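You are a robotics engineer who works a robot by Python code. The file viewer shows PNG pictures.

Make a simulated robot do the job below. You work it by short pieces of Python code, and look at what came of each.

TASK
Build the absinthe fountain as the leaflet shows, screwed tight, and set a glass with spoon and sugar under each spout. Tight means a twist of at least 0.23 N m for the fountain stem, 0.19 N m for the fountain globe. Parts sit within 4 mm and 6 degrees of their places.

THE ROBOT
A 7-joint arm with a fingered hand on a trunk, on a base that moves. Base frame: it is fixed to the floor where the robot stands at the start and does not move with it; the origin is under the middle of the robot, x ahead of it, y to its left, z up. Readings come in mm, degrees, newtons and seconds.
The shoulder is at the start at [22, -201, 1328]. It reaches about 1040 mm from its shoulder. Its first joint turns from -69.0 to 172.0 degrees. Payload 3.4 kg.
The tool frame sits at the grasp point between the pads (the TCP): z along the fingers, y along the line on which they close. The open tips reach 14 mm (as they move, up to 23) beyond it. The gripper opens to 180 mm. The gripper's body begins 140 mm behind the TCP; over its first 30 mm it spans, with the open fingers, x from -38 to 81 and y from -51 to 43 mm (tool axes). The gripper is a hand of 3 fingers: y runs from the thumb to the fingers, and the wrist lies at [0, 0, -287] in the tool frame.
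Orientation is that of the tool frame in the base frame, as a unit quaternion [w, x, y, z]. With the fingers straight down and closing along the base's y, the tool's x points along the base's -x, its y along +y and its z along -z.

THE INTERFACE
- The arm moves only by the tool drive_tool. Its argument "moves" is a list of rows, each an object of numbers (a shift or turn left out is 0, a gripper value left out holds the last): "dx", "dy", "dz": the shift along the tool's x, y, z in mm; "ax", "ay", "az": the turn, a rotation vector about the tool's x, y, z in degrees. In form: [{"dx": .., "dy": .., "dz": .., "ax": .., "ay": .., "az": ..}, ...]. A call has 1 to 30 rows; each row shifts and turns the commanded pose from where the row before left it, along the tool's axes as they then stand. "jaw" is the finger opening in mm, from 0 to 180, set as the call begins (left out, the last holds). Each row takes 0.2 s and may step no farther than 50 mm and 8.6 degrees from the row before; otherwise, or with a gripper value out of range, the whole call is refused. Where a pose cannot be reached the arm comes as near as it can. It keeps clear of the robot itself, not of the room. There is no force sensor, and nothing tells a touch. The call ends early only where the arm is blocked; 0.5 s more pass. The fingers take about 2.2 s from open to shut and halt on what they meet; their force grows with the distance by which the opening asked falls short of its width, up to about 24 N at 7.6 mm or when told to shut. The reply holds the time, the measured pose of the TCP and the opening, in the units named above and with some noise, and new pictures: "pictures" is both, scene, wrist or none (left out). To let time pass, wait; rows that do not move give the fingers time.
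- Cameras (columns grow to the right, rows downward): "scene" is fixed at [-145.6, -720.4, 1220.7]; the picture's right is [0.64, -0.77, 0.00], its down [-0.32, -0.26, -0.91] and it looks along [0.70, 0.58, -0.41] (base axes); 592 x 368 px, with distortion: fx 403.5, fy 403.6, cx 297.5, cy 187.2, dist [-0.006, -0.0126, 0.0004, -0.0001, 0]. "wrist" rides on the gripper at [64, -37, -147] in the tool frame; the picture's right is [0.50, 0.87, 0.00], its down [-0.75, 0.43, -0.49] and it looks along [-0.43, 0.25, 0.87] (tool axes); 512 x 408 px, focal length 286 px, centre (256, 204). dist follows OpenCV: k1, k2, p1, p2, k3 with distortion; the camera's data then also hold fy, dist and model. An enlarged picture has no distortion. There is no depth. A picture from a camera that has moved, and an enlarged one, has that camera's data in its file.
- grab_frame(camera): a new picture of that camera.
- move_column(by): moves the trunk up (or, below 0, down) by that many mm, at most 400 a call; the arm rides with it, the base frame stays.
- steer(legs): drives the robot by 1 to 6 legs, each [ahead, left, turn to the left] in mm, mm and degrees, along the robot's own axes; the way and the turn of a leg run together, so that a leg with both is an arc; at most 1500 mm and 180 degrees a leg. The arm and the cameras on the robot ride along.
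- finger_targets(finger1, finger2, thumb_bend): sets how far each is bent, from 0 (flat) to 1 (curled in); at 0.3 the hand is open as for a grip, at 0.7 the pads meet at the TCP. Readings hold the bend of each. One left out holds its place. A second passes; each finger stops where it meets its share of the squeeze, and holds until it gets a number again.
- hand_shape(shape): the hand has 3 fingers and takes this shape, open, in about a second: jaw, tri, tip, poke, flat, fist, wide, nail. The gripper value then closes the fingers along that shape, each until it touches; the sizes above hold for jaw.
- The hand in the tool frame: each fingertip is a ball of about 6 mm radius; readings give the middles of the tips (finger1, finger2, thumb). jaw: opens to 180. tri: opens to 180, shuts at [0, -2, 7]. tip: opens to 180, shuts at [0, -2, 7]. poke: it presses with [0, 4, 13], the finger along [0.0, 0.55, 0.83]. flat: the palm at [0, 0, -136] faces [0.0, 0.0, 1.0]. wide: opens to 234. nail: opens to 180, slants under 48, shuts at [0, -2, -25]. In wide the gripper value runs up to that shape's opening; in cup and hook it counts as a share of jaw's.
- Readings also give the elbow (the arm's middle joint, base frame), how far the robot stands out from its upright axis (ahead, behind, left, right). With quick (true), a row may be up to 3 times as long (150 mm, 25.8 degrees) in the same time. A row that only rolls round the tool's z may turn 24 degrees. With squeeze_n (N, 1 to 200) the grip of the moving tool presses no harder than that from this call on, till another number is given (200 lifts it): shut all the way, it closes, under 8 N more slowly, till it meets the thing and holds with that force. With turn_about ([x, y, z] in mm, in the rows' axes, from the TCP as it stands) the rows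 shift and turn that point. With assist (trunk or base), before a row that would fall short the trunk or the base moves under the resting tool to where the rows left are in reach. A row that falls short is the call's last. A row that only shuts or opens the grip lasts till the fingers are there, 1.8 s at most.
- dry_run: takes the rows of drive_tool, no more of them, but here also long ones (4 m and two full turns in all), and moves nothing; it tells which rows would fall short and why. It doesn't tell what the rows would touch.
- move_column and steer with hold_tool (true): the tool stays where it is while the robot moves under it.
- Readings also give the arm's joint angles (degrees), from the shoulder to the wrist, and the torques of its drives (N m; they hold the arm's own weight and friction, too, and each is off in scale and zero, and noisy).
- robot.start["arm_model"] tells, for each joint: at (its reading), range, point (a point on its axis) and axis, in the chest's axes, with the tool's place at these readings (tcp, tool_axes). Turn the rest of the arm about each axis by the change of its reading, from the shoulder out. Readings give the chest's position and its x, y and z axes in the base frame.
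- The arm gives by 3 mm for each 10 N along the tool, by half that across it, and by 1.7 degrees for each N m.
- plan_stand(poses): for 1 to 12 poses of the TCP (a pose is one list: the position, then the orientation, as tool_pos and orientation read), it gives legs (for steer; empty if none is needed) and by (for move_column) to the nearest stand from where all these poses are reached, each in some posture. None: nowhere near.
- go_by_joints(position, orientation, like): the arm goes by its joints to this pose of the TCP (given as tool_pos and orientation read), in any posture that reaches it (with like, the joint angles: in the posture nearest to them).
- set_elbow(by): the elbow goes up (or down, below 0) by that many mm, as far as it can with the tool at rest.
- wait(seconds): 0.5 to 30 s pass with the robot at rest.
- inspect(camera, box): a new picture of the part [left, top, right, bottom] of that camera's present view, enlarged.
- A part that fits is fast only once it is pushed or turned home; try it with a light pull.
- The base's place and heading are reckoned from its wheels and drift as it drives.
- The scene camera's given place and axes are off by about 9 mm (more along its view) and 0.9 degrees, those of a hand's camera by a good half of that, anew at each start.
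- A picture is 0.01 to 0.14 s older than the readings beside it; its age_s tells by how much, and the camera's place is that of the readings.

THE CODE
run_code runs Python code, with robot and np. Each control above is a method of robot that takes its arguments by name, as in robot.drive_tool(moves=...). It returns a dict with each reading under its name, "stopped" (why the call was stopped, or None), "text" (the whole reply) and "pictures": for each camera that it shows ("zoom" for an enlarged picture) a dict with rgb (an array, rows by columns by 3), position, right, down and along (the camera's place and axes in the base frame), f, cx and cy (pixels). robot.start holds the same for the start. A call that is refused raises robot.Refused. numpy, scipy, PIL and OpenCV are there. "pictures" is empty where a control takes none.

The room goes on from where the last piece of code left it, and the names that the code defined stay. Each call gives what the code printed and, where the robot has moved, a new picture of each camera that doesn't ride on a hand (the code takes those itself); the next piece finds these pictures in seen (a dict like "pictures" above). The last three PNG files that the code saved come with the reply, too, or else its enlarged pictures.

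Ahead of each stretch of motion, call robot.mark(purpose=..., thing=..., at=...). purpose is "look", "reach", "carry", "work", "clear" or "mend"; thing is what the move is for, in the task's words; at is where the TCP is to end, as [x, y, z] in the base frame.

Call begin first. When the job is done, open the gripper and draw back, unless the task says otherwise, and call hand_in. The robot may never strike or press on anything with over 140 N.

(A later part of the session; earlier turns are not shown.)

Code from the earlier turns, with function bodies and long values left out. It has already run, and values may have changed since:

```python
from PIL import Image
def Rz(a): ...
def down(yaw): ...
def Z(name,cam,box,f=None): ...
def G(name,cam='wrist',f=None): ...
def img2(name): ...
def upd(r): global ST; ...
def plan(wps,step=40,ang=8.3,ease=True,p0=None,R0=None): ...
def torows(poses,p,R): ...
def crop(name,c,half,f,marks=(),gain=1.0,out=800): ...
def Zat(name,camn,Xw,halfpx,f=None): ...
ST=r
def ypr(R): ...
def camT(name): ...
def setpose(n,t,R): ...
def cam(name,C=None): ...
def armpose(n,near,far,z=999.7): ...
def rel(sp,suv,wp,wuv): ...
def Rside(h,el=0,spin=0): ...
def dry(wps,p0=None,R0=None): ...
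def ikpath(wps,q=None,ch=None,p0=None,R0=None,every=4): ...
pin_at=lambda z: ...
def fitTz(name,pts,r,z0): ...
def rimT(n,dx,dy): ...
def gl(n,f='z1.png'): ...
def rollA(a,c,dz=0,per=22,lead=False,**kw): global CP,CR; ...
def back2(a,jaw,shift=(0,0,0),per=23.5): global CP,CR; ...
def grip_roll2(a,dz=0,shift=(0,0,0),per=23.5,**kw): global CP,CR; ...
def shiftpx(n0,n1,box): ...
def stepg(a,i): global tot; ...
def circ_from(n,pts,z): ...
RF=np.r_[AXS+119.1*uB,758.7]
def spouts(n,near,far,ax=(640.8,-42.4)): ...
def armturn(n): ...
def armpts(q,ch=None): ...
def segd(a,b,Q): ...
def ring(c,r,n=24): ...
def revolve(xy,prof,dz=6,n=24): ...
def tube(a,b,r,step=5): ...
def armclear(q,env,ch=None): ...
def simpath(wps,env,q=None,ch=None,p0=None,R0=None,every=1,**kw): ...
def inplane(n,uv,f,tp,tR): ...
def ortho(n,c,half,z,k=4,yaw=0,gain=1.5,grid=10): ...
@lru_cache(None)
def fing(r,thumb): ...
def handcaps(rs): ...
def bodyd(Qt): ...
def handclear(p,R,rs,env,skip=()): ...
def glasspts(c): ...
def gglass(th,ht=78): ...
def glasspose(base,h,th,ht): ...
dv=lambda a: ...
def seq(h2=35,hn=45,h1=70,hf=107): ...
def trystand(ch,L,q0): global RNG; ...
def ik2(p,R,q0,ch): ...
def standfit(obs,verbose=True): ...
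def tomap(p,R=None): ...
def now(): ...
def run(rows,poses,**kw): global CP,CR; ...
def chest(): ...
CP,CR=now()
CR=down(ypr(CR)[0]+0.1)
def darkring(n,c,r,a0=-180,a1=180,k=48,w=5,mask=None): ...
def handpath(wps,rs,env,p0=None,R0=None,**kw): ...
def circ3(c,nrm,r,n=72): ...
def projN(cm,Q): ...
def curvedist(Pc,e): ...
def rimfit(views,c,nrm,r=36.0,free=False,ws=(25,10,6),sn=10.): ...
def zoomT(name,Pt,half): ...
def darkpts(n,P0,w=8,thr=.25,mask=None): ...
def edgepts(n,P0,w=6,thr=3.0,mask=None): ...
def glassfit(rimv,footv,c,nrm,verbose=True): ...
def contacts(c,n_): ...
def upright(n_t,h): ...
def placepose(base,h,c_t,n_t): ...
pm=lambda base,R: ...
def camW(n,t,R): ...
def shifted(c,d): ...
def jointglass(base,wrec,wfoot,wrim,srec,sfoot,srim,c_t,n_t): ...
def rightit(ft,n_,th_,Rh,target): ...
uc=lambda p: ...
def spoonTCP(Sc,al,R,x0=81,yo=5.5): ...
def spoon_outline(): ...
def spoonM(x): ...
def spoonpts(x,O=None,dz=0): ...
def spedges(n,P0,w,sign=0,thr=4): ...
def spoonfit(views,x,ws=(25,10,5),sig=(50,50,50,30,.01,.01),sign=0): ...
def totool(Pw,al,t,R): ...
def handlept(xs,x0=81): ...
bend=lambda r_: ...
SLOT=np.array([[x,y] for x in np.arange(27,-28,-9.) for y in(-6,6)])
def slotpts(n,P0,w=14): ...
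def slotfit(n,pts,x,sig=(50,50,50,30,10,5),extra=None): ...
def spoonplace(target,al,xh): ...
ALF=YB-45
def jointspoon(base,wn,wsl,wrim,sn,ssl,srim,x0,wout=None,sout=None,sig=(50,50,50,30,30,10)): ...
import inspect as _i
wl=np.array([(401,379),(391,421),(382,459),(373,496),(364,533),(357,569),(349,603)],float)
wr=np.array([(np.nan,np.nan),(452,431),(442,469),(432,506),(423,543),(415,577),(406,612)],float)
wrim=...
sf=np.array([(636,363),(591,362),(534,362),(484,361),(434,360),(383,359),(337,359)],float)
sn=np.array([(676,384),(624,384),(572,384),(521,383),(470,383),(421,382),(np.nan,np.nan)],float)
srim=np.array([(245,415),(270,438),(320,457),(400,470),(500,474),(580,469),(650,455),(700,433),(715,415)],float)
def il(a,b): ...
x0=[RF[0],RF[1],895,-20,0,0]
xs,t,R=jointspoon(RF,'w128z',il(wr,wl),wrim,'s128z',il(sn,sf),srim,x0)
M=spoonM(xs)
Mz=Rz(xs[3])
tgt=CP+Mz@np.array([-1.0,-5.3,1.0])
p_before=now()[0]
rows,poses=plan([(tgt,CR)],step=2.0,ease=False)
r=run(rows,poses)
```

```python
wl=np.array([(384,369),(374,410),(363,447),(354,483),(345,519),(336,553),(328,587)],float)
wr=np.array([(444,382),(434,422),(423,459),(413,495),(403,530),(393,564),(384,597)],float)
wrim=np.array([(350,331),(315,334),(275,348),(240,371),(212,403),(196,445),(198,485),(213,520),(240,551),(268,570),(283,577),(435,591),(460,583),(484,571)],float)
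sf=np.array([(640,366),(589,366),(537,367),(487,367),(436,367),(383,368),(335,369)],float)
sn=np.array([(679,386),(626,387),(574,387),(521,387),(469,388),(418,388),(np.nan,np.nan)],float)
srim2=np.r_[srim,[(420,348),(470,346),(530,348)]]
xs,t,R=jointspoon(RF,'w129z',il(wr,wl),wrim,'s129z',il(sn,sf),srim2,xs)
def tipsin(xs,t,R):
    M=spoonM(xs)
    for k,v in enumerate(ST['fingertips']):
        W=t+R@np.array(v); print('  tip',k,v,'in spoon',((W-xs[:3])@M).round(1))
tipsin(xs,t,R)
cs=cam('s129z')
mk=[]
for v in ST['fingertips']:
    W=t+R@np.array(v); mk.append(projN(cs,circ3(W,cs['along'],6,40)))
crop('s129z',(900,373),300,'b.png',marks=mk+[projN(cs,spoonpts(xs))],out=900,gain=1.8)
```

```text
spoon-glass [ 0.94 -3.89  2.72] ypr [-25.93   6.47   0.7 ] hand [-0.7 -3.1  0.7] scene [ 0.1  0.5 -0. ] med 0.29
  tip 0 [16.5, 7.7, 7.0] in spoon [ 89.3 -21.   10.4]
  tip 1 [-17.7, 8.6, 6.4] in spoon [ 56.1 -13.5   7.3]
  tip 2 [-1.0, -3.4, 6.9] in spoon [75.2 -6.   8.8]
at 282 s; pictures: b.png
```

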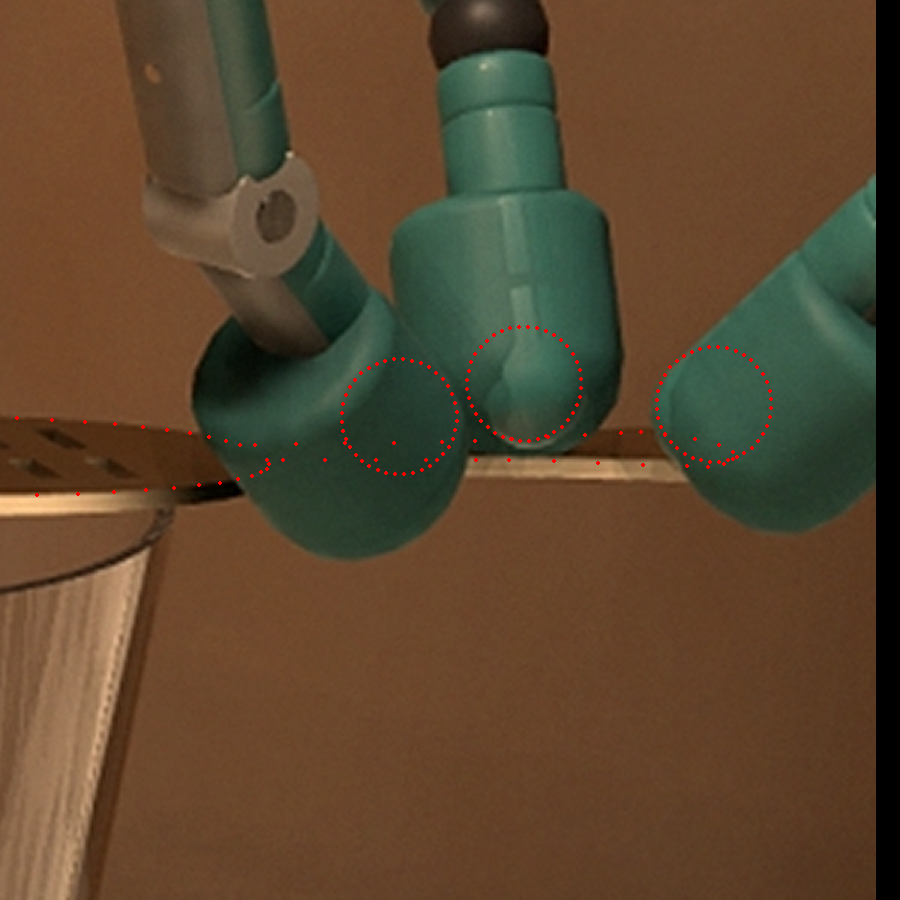

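```python
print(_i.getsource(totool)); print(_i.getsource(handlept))
for n in ['xh','xh0','xh1','xh2','ALF','ALN','AS','SA','SB']:
    print(n, globals().get(n))
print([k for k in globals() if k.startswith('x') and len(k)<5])
print(ST['bend'], bend(19.5))
```

```text
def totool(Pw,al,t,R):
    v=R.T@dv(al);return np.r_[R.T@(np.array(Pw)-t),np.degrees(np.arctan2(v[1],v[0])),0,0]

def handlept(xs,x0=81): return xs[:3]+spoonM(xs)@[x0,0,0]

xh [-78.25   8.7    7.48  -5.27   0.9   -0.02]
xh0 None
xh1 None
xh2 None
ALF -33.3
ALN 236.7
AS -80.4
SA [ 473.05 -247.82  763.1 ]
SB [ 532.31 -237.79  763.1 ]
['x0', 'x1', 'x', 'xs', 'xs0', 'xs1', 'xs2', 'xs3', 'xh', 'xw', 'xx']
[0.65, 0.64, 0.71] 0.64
at 282 s; pictures: none, as the robot has not moved
```

```python
robot.mark(purpose='mend',thing='spoon',at=[820.5,-57.5,911.0])
tgt=CP+np.array([0.3,1.2,7.0])
rows,poses=plan([(tgt,down(140.5))],step=4.0,ease=False)
r=run(rows,poses,squeeze_n=2)
r=upd(robot.finger_targets(thumb_bend=bend(25))); print(r['fingertips'])
G('w130full'); Z('w130z','wrist',(112,130,400,360),'a.png'); Zat('s130z','scene',(775,-25,895),32,'b.png')
```

```text
t 282.9 stop None tcp [820.4, -58.3, 912.6] ypr [140.48  -0.15  -0.07] gap 5.2
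  q [76.2, 31.2, -57.3, 54.2, -115.8, 100.3, -13.5] tau [21.92, 0.76, 5.58, 3.54, 0.87, 0.24, 0.02]
  err [ 1.13 -1.31  0.16] [ 0.15  0.07 -0.22] rows 2 elbow [555.9, -298.3, 1151.5]
t 284.2 stop None tcp [820.4, -58.3, 912.8] ypr [140.48  -0.15  -0.07] gap 7.4
  q [76.2, 31.2, -57.3, 54.2, -115.8, 100.4, -13.6] tau [21.54, 1.06, 5.78, 4.0, 0.86, 0.12, 0.05]
[[16.5, 7.7, 7.0], [-17.7, 8.6, 6.4], [-0.2, -7.5, 7.6]]
at 284 s; pictures: scene, a.png, b.png
```

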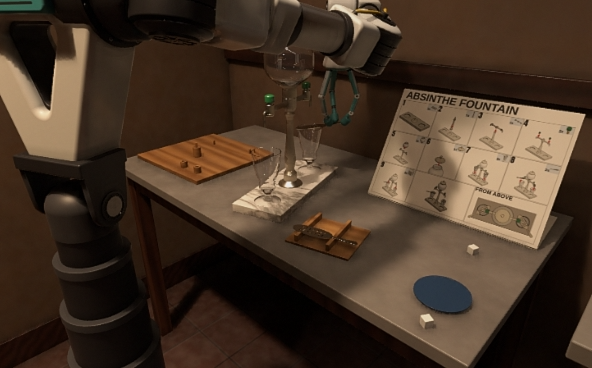

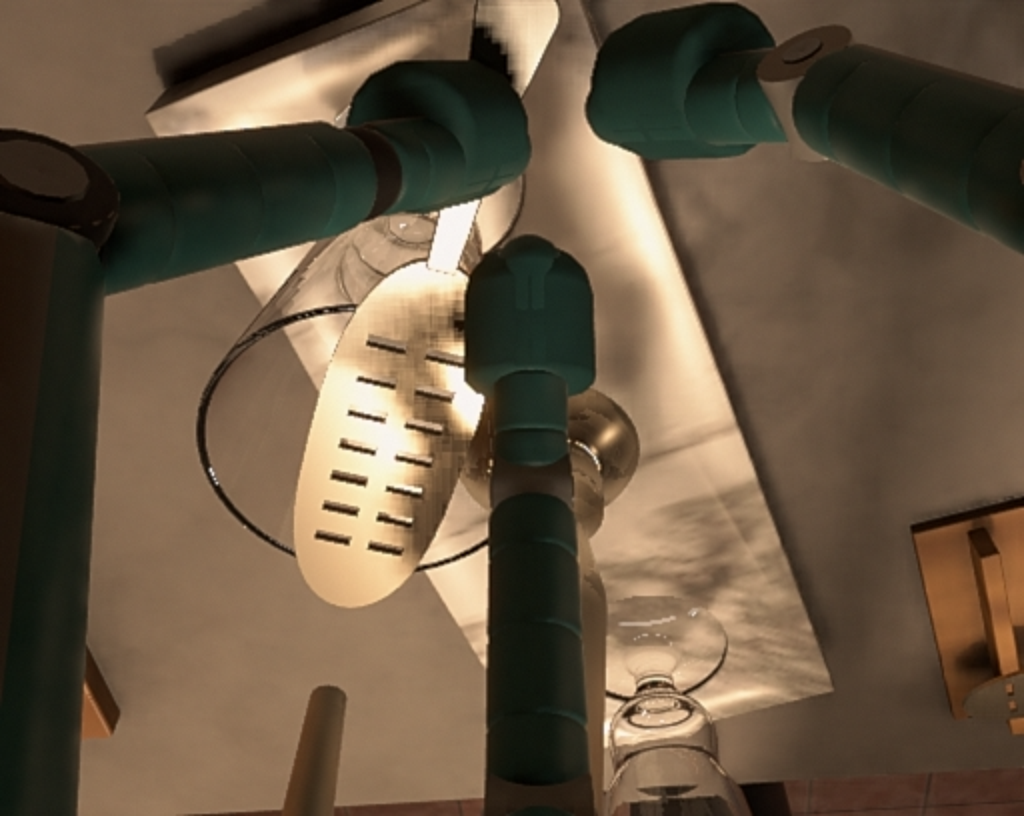

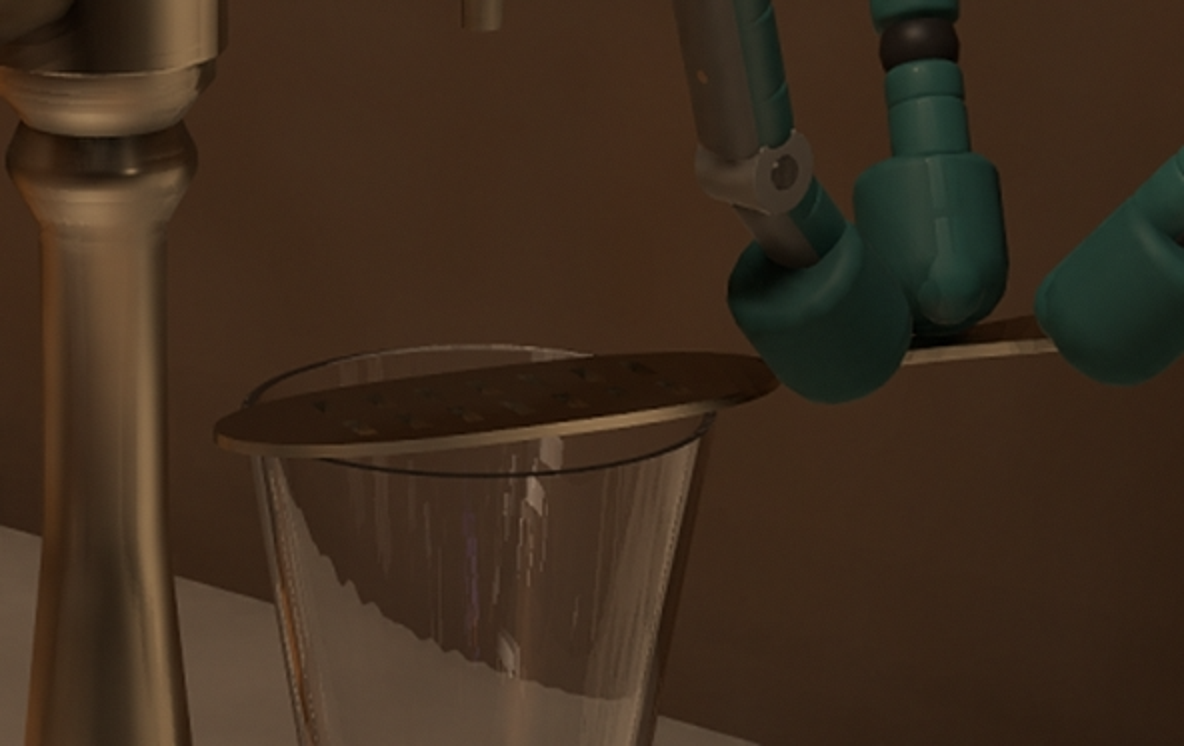

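```python
wl=np.array([(386,345),(376,382),(366,416),(357,447),(349,478),(341,509),(333,539)],float)
wr=np.array([(445,358),(434,395),(424,428),(414,460),(404,490),(395,520),(385,549)],float)
wrim=np.array([(352,309),(315,313),(275,326),(240,348),(214,380),(201,420),(204,460),(219,495),(245,524),(272,544),(292,554),(420,568),(455,559),(484,544)],float)
sf=np.array([(637,368),(588,371),(532,377),(478,385),(427,392),(373,400),(323,407)],float)
sn=np.array([(675,388),(np.nan,np.nan),(574,400),(521,407),(466,414),(410,421),(358,428)],float)
srim3=np.array([(320,457),(400,470),(500,474),(580,469),(650,455),(700,433),(715,415),(420,348),(470,346),(530,348),(580,354),(350,357),(290,374),(255,395)],float)
xs,t,R=jointspoon(RF,'w130z',il(wr,wl),wrim,'s130z',il(sn,sf),srim3,np.r_[xs[:4],0,0])
tipsin(xs,t,R); print(t); print(ST['text'])
cs=cam('s130z')
mk=[]
for v in ST['fingertips']:
    W=t+R@np.array(v); mk.append(projN(cs,circ3(W,cs['along'],6,40)))
crop('s130z',(900,373),300,'b.png',marks=mk+[projN(cs,spoonpts(xs))],out=900,gain=1.8)
```

```text
spoon-glass [ 0.59 -3.51 -0.37] ypr [-26.28  -0.09   1.45] hand [-1.9 -3.4 -1.4] scene [ 0.2  0.4 -0. ] med 0.41
  tip 0 [16.5, 7.7, 7.0] in spoon [ 89.8 -20.4  10.6]
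  tip 1 [-17.7, 8.6, 6.4] in spoon [ 56.4 -13.3  11.2]
  tip 2 [-0.2, -7.5, 7.6] in spoon [77.1 -1.8  9.6]
[822.13 -63.13 911.4 ]
clock: 284.2
tool_pos: [820.4, -58.3, 912.8]
orientation: [-0.001, 0.941, -0.338, -0.001]
finger_gap: 7.4
shape: fingers
bend: [0.65, 0.64, 0.69]
fingertips: [[16.5, 7.7, 7.0], [-17.7, 8.6, 6.4], [-0.2, -7.5, 7.6]]
joint angles: [76.2, 31.2, -57.3, 54.2, -115.8, 100.4, -13.6]
joint torques: [21.54, 1.06, 5.78, 4.0, 0.86, 0.12, 0.05]
elbow: [555.9, -298.3, 1151.5]
trunk travel left (down, up): [-339.0, 204.0]
robot x, y, heading: [81.0, -72.5, 20.5]
stands out: [787.0, 275.0, 264.0, 462.0]
chest position: [99.0, -70.1, 1231.1]
chest axes: [[0.9365, 0.3474, -0.047], [-0.3476, 0.9376, 0.0042], [0.0455, 0.0124, 0.9989]]
at 284 s; pictures: b.png
```

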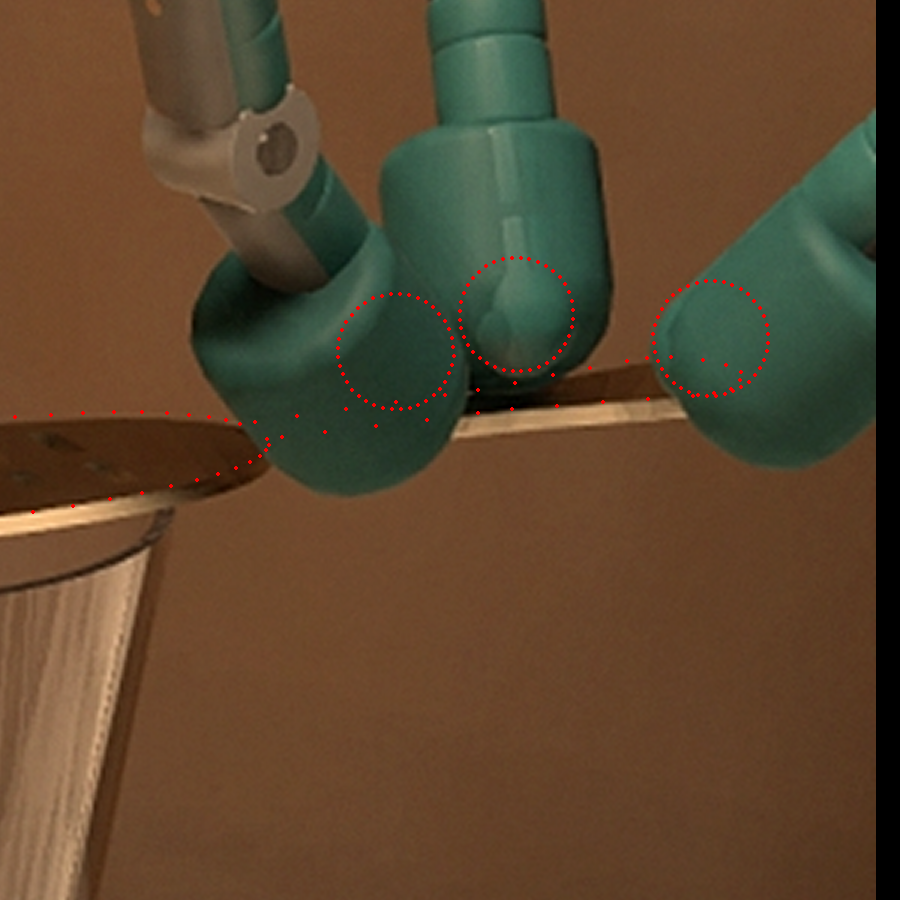

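```python
xh2=np.array([-77.5,7.2,6.3,-6.0])
Pt,Rt=spoonplace(np.r_[RF[:2],894.5],ALF,xh2); print(Pt,ypr(Rt))
d=Pt-t; print(d)
e=now()[0]-CP; print('present err',e)
tgt=CP+d
robot.mark(purpose='mend',thing='spoon',at=[float(v) for v in (np.array(ST['tool_pos'])+d)])
poses=[(CP+d*np.array([a,a,b]),Rt) for a,b in((.5,.03),(1,.12),(1,.55),(1,1))]
r=run(torows(poses,CP,CR),poses,jaw=36,squeeze_n=8); print(r['fingertips'])
G('w131full'); Z('w131z','wrist',(112,130,400,360),'a.png'); Zat('s131z','scene',(775,-25,895),32,'b.png')
```

```text
[822.46 -61.26 900.8 ] [140.7   0.    0. ]
[  0.33   1.87 -10.6 ]
present err [ 1.13 -1.31  0.36]
t 285.4 stop None tcp [820.5, -54.5, 901.4] ypr [140.85  -0.03   0.25] gap 36.8
  q [75.6, 30.7, -57.7, 53.9, -116.1, 99.5, -13.8] tau [21.37, 1.49, 5.81, 4.1, 0.83, -0.04, 0.15]
  err [ 0.91  0.62 -0.44] [-0.18  0.19 -0.06] rows 4 elbow [551.7, -294.9, 1149.7]
[[21.1, 12.1, 6.8], [-21.4, 12.5, 7.2], [0.5, -23.7, 6.8]]
at 285 s; pictures: scene, a.png, b.png
```

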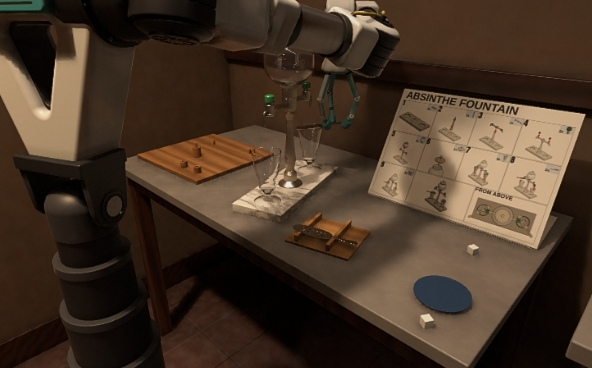

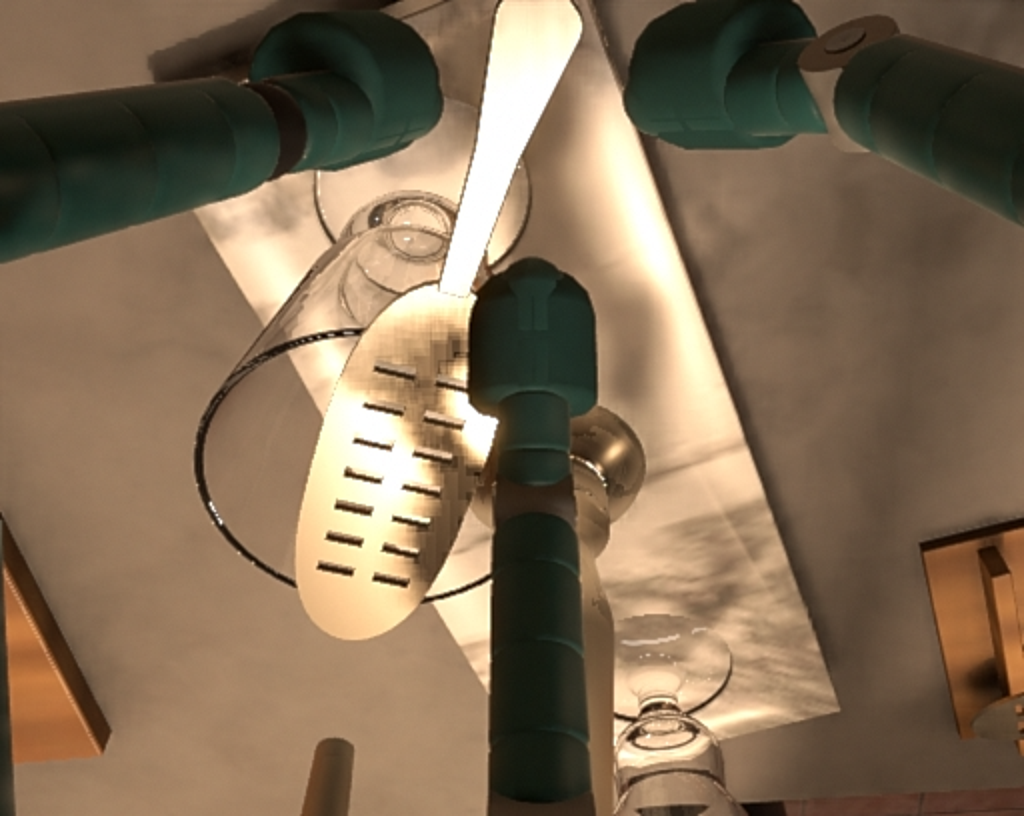

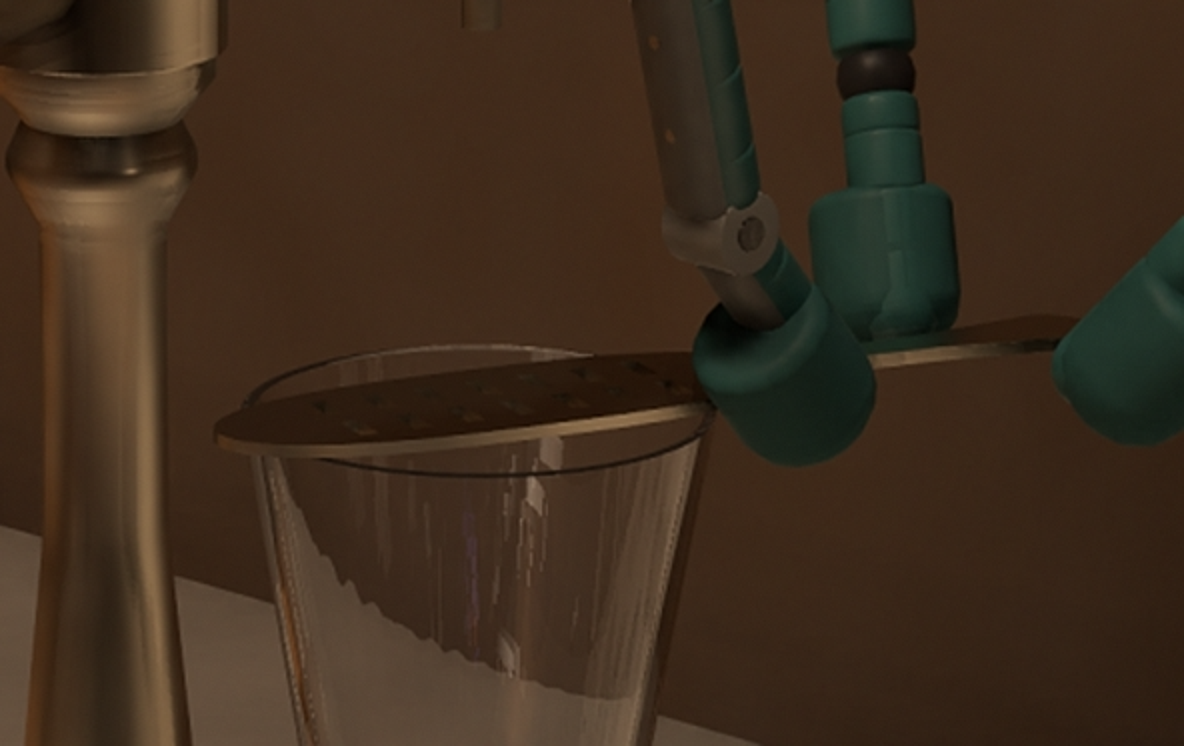

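```python
wl=np.array([(395,372),(384,409),(373,444),(363,477),(354,509),(345,540),(336,570)],float)
wr=np.array([(456,386),(444,422),(433,456),(422,489),(412,521),(401,551),(391,581)],float)
wrim=np.array([(358,331),(315,337),(275,350),(240,373),(213,405),(199,445),(201,485),(215,520),(242,552),(270,572),(293,585),(426,599),(460,590),(488,576)],float)
xs,t,R=jointspoon(RF,'w131z',il(wr,wl),wrim,'s131z',il(sn,sf),srim3,np.r_[xs[:4],0,0],sig=(50,50,50,30,.1,.1))
tipsin(xs,t,R); print(t,Pt)
cs=cam('s131z');cw=camW('w131z',t,R)
mk=[];mw=[]
for v in ST['fingertips']:
    W=t+R@np.array(v); mk.append(projN(cs,circ3(W,cs['along'],6,40))); mw.append(projN(cw,circ3(W,W-cw['position'],6,40)))
crop('s131z',(900,373),300,'b.png',marks=mk+[projN(cs,spoonpts(xs))],out=900,gain=2.2)
crop('w131z',(520,170),190,'a.png',marks=mw+[projN(cw,spoonpts(xs))],out=900,gain=1.4)
```

```text
spoon-glass [ 0.26 -3.6  -0.32] ypr [-26.28  -0.01   0.03] hand [-2.6 -4.1  0. ] scene [ 0.1  0.5 -0. ] med 0.35
  tip 0 [21.1, 12.1, 6.8] in spoon [ 91.8 -23.2   0.5]
  tip 1 [-21.4, 12.5, 7.2] in spoon [ 50.3 -14.    0.1]
  tip 2 [0.5, -23.7, 6.8] in spoon [79.8 16.3  0.3]
[821.58 -60.08 901.43] [822.46 -61.26 900.8 ]
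at 285 s; pictures: b.png, a.png
```

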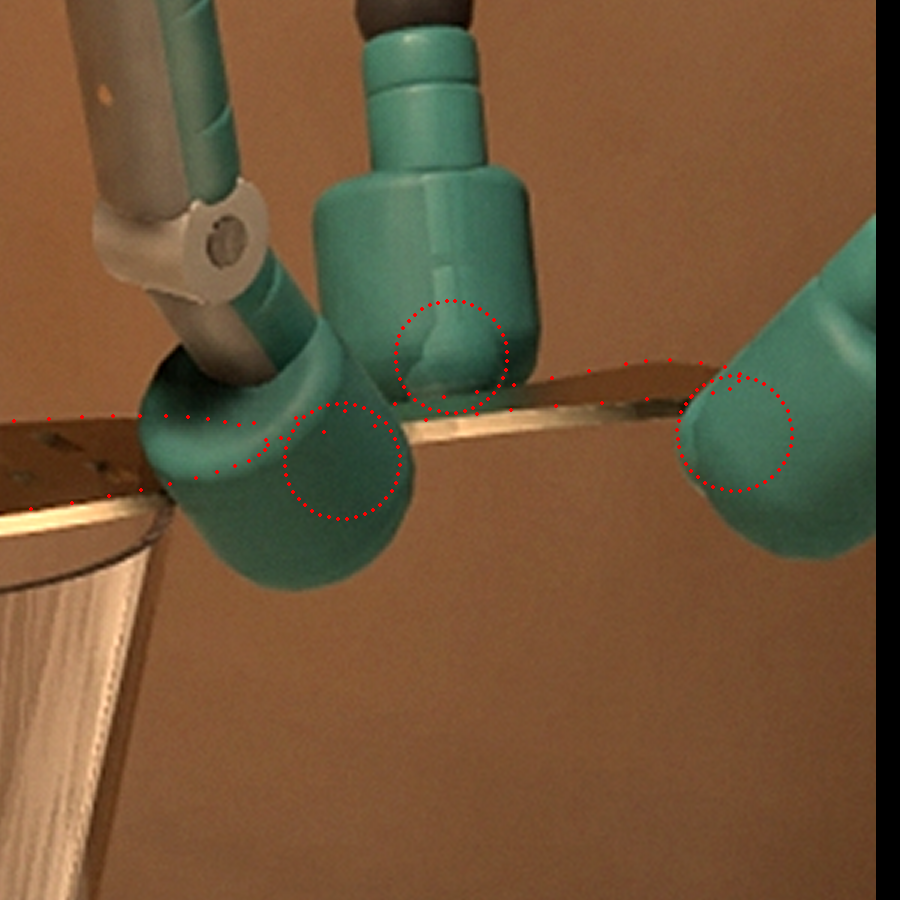

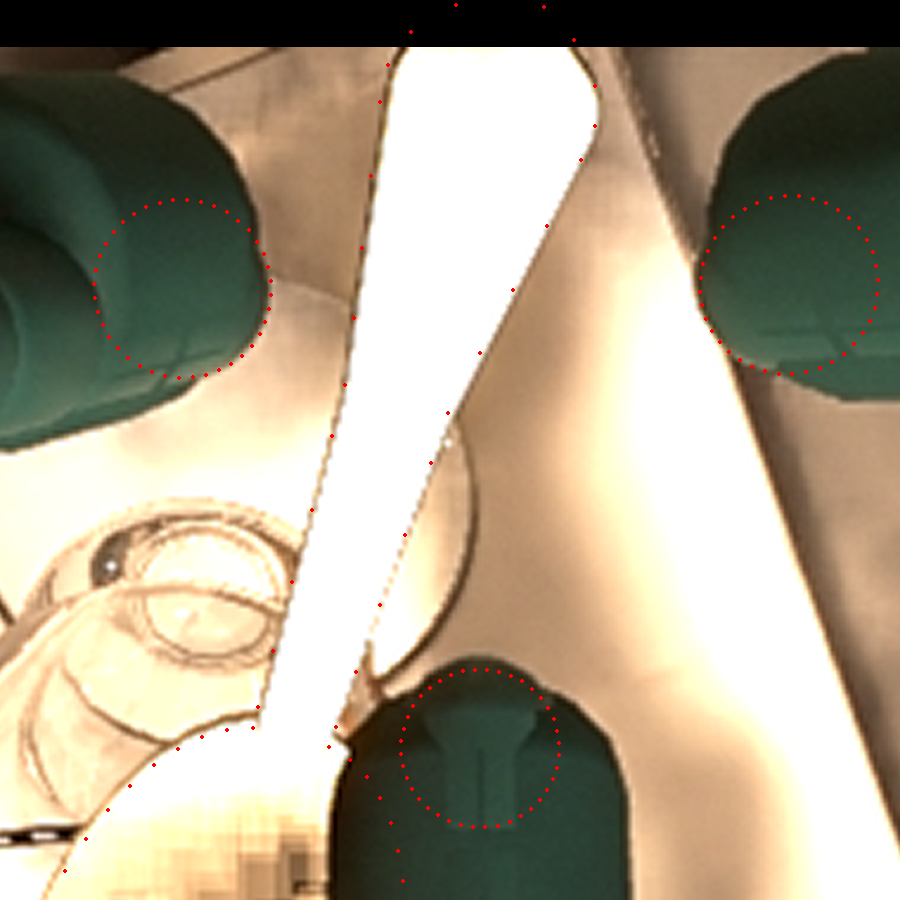

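```python
robot.mark(purpose='mend',thing='spoon',at=[float(v) for v in ST['tool_pos']])
r=upd(robot.finger_targets(finger1=bend(19.5),finger2=bend(19.5),thumb_bend=bend(11.0))); print(r['fingertips'],r['bend'])
G('w132full'); Z('w132z','wrist',(112,130,400,360),'a.png'); Zat('s132z','scene',(775,-25,895),32,'b.png')
```

```text
t 286.5 stop None tcp [820.5, -54.7, 901.4] ypr [140.85   0.04   0.11] gap 14.5
  q [75.6, 30.8, -57.7, 53.9, -116.1, 99.5, -13.8] tau [21.96, 1.03, 5.93, 4.08, 0.85, 0.05, 0.05]
[[16.9, 9.4, 7.1], [-17.1, 9.6, 6.1], [1.2, -14.1, 6.8]] [0.64, 0.64, 0.66]
at 287 s; pictures: scene, a.png, b.png
```

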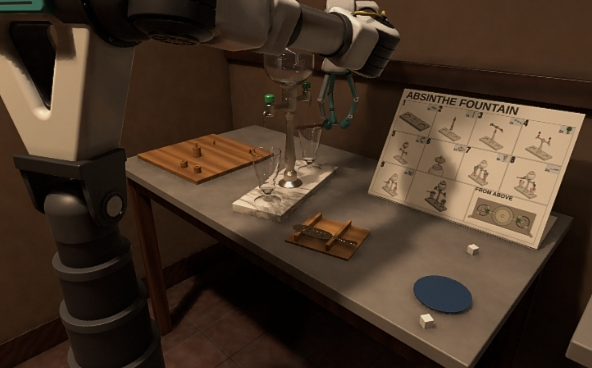

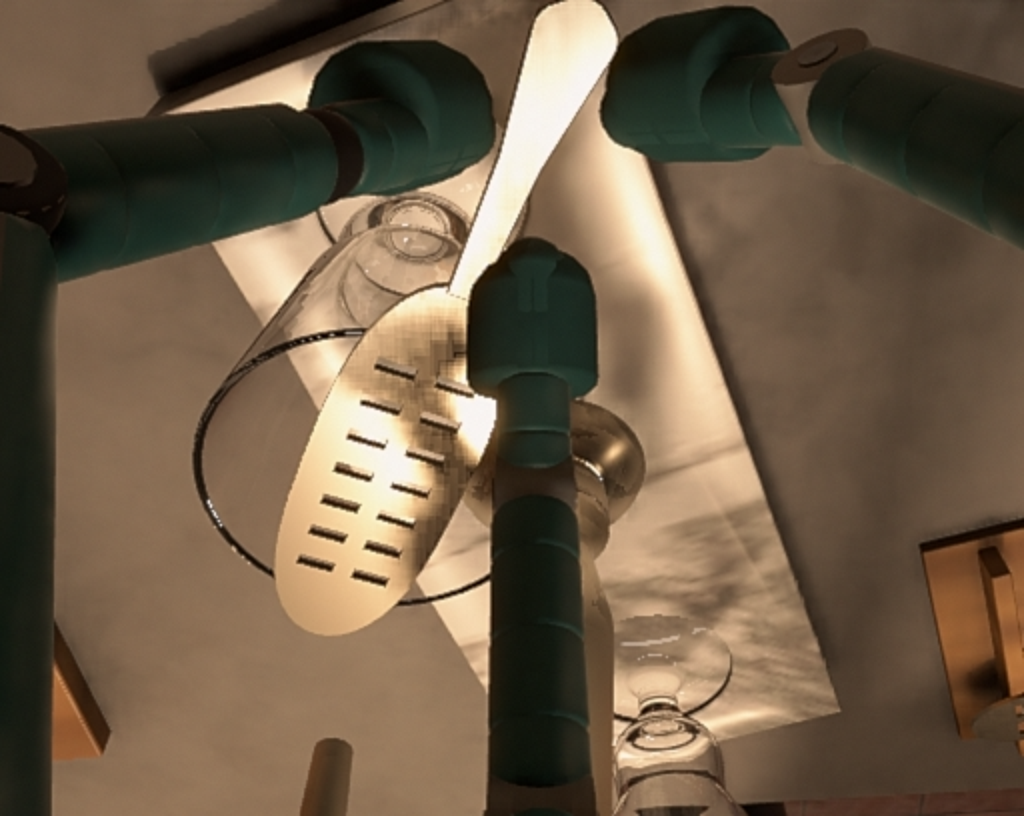

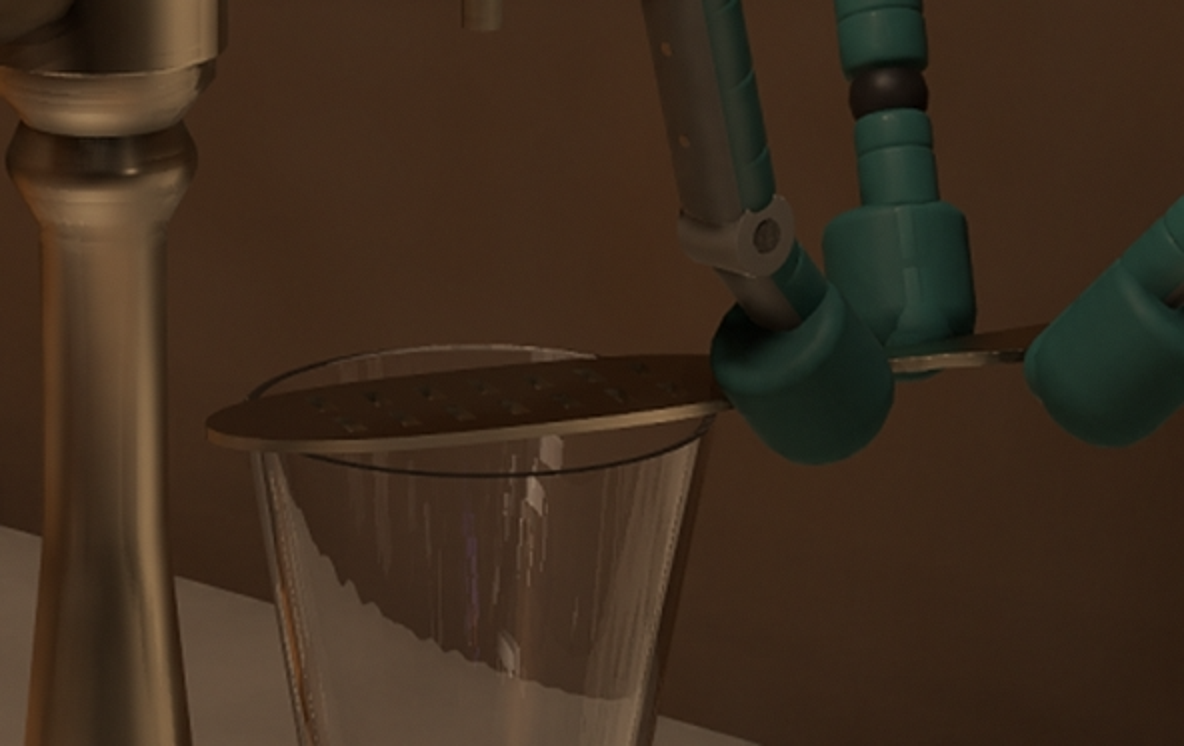

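```python
wl=np.array([(396,370),(381,406),(367,440),(353,473),(341,504),(328,535),(316,564)],float)
wr=np.array([(456,389),(441,425),(426,458),(411,490),(397,521),(384,550),(371,579)],float)
wrim=np.array([(362,331),(315,337),(275,350),(240,373),(213,405),(198,445),(200,485),(215,520),(242,553),(272,574),(400,602),(426,600),(460,591),(488,577)],float)
sf=np.array([(640,370),(585,374),(534,380),(480,386),(428,392),(374,398),(321,404)],float)
sn=np.array([(np.nan,np.nan),(618,396),(570,402),(516,408),(462,414),(408,421),(354,427)],float)
xs,t,R=jointspoon(RF,'w132z',il(wr,wl),wrim,'s132z',il(sn,sf),srim3,np.r_[xs[:4],0,0],sig=(50,50,50,30,3,3))
tipsin(xs,t,R); print(t,Pt, (xs[:3]-np.r_[RF[:2],894.5])@Rz(ALF))
cs=cam('s132z');cw=camW('w132z',t,R)
crop('w132z',(400,400),300,'a.png',marks=[projN(cw,spoonpts(xs)),projN(cw,circ3(np.r_[RF[:2],891.7],[0,0,1],36,90))],out=900,gain=1.0)
```

```text
spoon-glass [ 0.98 -1.99 -0.8 ] ypr [-30.7   -0.28   0.87] hand [-2.4 -4.3  0.2] scene [-0.6  0.3  0.1] med 0.42
  tip 0 [16.9, 9.4, 7.1] in spoon [ 90.1 -14.7   0.6]
  tip 1 [-17.1, 9.6, 6.1] in spoon [56.5 -9.8  1.7]
  tip 2 [1.2, -14.1, 6.8] in spoon [78.2 10.9  0.5]
[821.77 -60.44 901.57] [822.46 -61.26 900.8 ] [ 1.91 -1.13 -0.8 ]
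at 287 s; pictures: a.png
```

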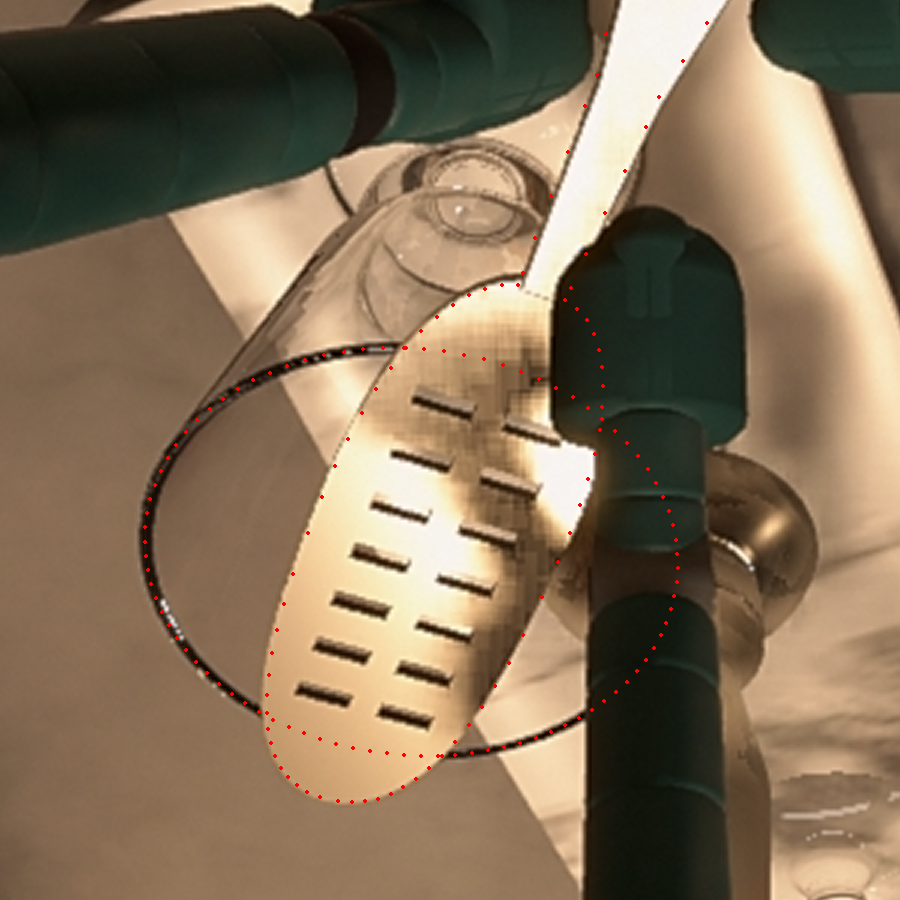

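```python
r=robot.grab_frame(camera='wrist'); print({k:v for k,v in r.items() if k not in('pictures',)})
Z('w133z','wrist',(112,130,400,360)); 
a=np.asarray(img2('w132z')).astype(int);b=np.asarray(img2('w133z')).astype(int)
Image.fromarray(np.clip(np.abs(a-b)*3,0,255).astype(np.uint8)).save('a.png')
Z('w133h','wrist',(215,120,311,215),'b.png')
```

```text
{'stopped': None, 'text': 'taken', 'taken': ''}
at 287 s; pictures: a.png, b.png
```

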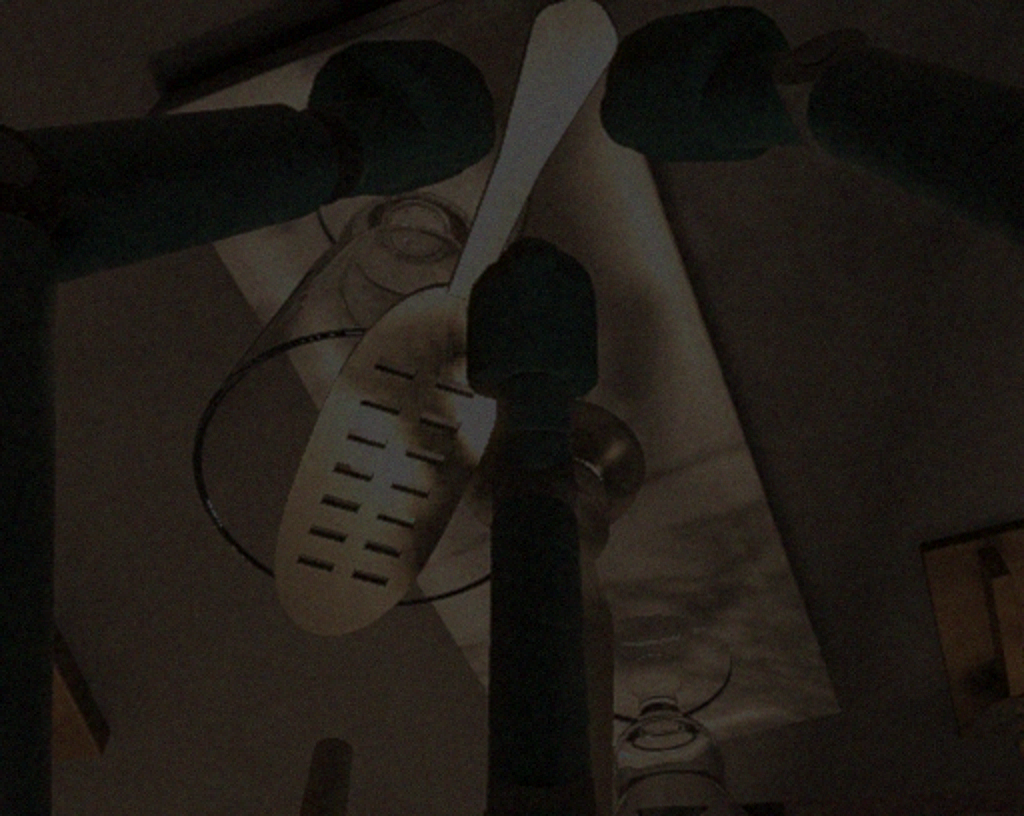

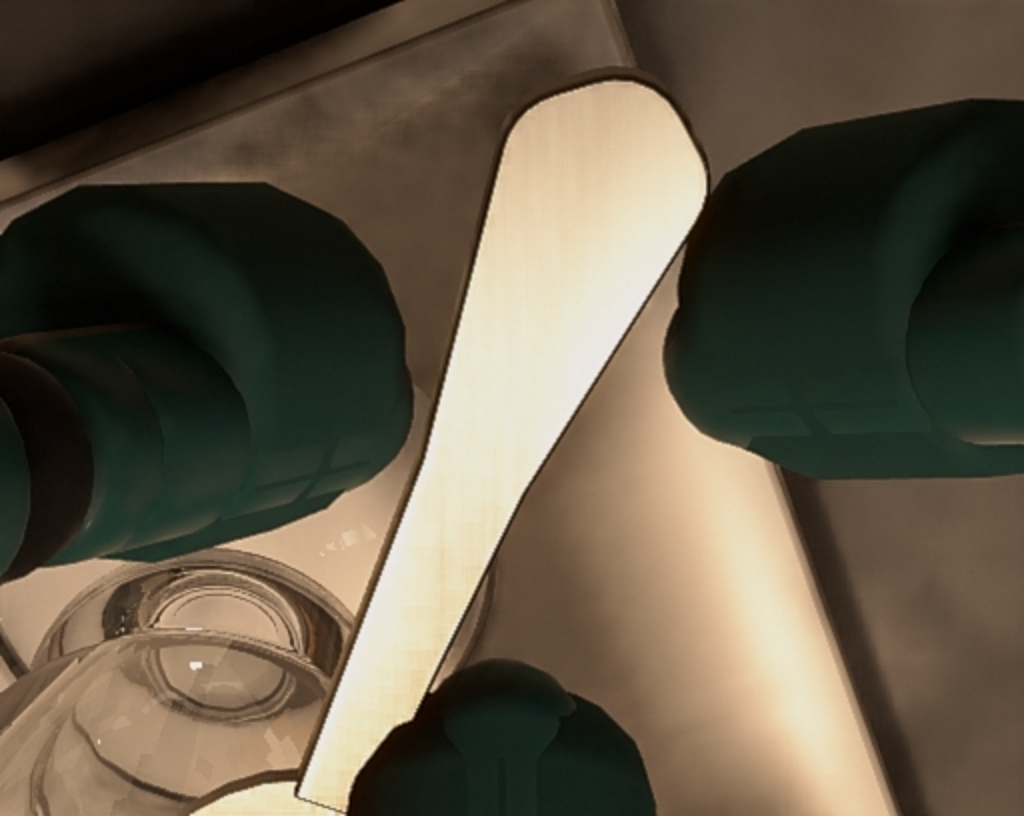

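```python
d=Rz(ALF)@np.array([-2.1,-1.7,-0.3])
robot.mark(purpose='mend',thing='spoon',at=[float(v) for v in (np.array(ST['tool_pos'])+d)])
pb=now()[0]
rows,poses=plan([(CP+d,Rz(-2.0)@CR)],step=1.5,ease=False)
r=run(rows,poses); print((now()[0]-pb)@Rz(ALF),r['fingertips'])
G('w134full'); Z('w134z','wrist',(112,130,400,360),'a.png'); Zat('s134z','scene',(775,-25,895),32,'b.png')
```

```text
t 287.3 stop None tcp [815.3, -56.6, 901.0] ypr [139.04  -0.07   0.15] gap 14.2
  q [75.3, 31.1, -57.5, 54.7, -116.0, 99.7, -11.4] tau [22.12, 1.34, 6.12, 4.06, 0.92, 0.22, 0.14]
  err [-1.61 -1.2  -0.54] [-0.07  0.15  0.13] rows 2 elbow [556.3, -297.8, 1148.4]
[-3.32 -4.43 -0.4 ] [[16.9, 9.4, 7.1], [-17.1, 9.6, 6.1], [1.2, -14.1, 6.8]]
at 287 s; pictures: scene, a.png, b.png
```

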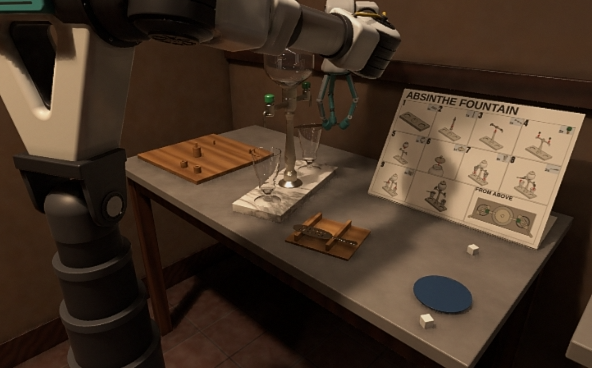

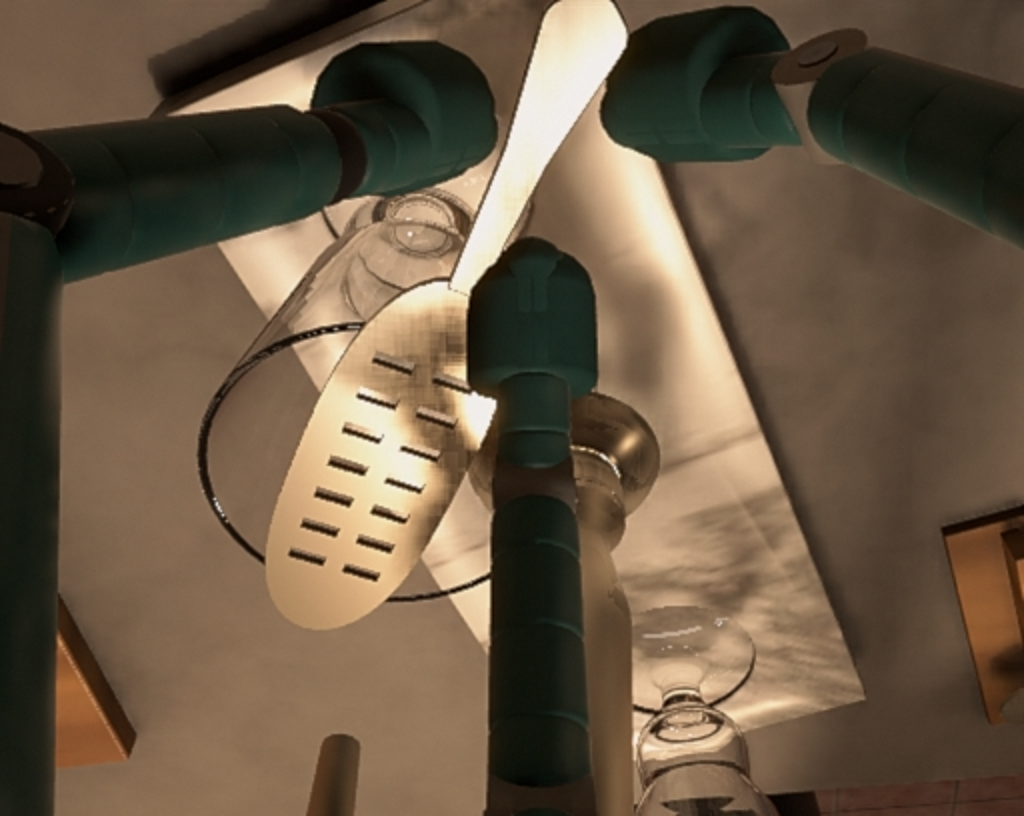

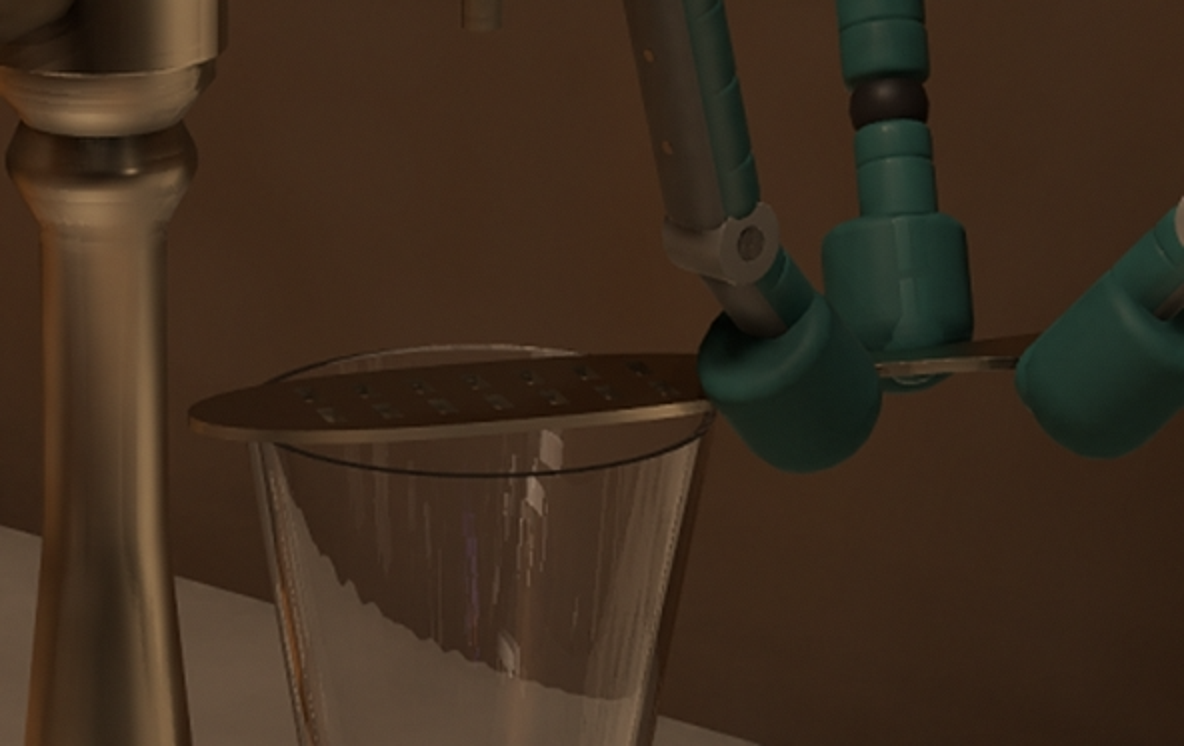

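```python
wl=np.array([(394,363),(378,399),(362,433),(348,465),(334,497),(320,528),(307,557)],float)
wr=np.array([(453,383),(436,418),(420,452),(405,484),(390,514),(375,544),(361,573)],float)
wrim=np.array([(362,326),(320,331),(280,345),(245,368),(218,400),(203,440),(204,480),(219,515),(244,546),(264,562),(392,599),(426,598),(460,590),(488,577)],float)
sf=np.array([(637,368),(587,373),(531,377),(476,381),(422,386),(365,389),(307,393)],float)
sn=np.array([(660,390),(606,393),(553,398),(496,402),(440,406),(383,410),(326,414)],float)
srim4=np.array([(320,457),(400,470),(500,474),(580,469),(650,455),(700,433),(715,415),(420,348),(470,346),(530,348),(570,353),(350,357),(290,374)],float)
xs,t,R=jointspoon(RF,'w134z',il(wr,wl),wrim,'s134z',il(sn,sf),srim4,np.r_[xs[:4],0,0],sig=(50,50,50,30,3,3))
tipsin(xs,t,R); print(t,Pt, (xs[:3]-np.r_[RF[:2],894.5])@Rz(ALF))
cs=cam('s134z');cw=camW('w134z',t,R)
crop('w134z',(400,400),300,'a.png',marks=[projN(cw,spoonpts(xs)),projN(cw,circ3(np.r_[RF[:2],891.7],[0,0,1],36,90))],out=900,gain=1.0)
crop('s134z',(550,373),450,'b.png',marks=[projN(cs,spoonpts(xs)),projN(cs,circ3(np.r_[RF[:2],891.7],[0,0,1],36,90))],out=900,gain=2)
```

```text
spoon-glass [ 2.    0.49 -0.58] ypr [-34.83   0.33   0.31] hand [-0.2 -2.4 -0.3] scene [-0.1  0.2  0.1] med 0.41
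  tip 0 [16.9, 9.4, 7.1] in spoon [ 88.8 -13.1   0.2]
  tip 1 [-17.1, 9.6, 6.1] in spoon [55.  -9.5  1.1]
  tip 2 [1.2, -14.1, 6.8] in spoon [75.8 12.   0.3]
[818.82 -60.47 900.67] [822.46 -61.26 900.8 ] [ 1.4   1.51 -0.58]
at 287 s; pictures: a.png, b.png
```

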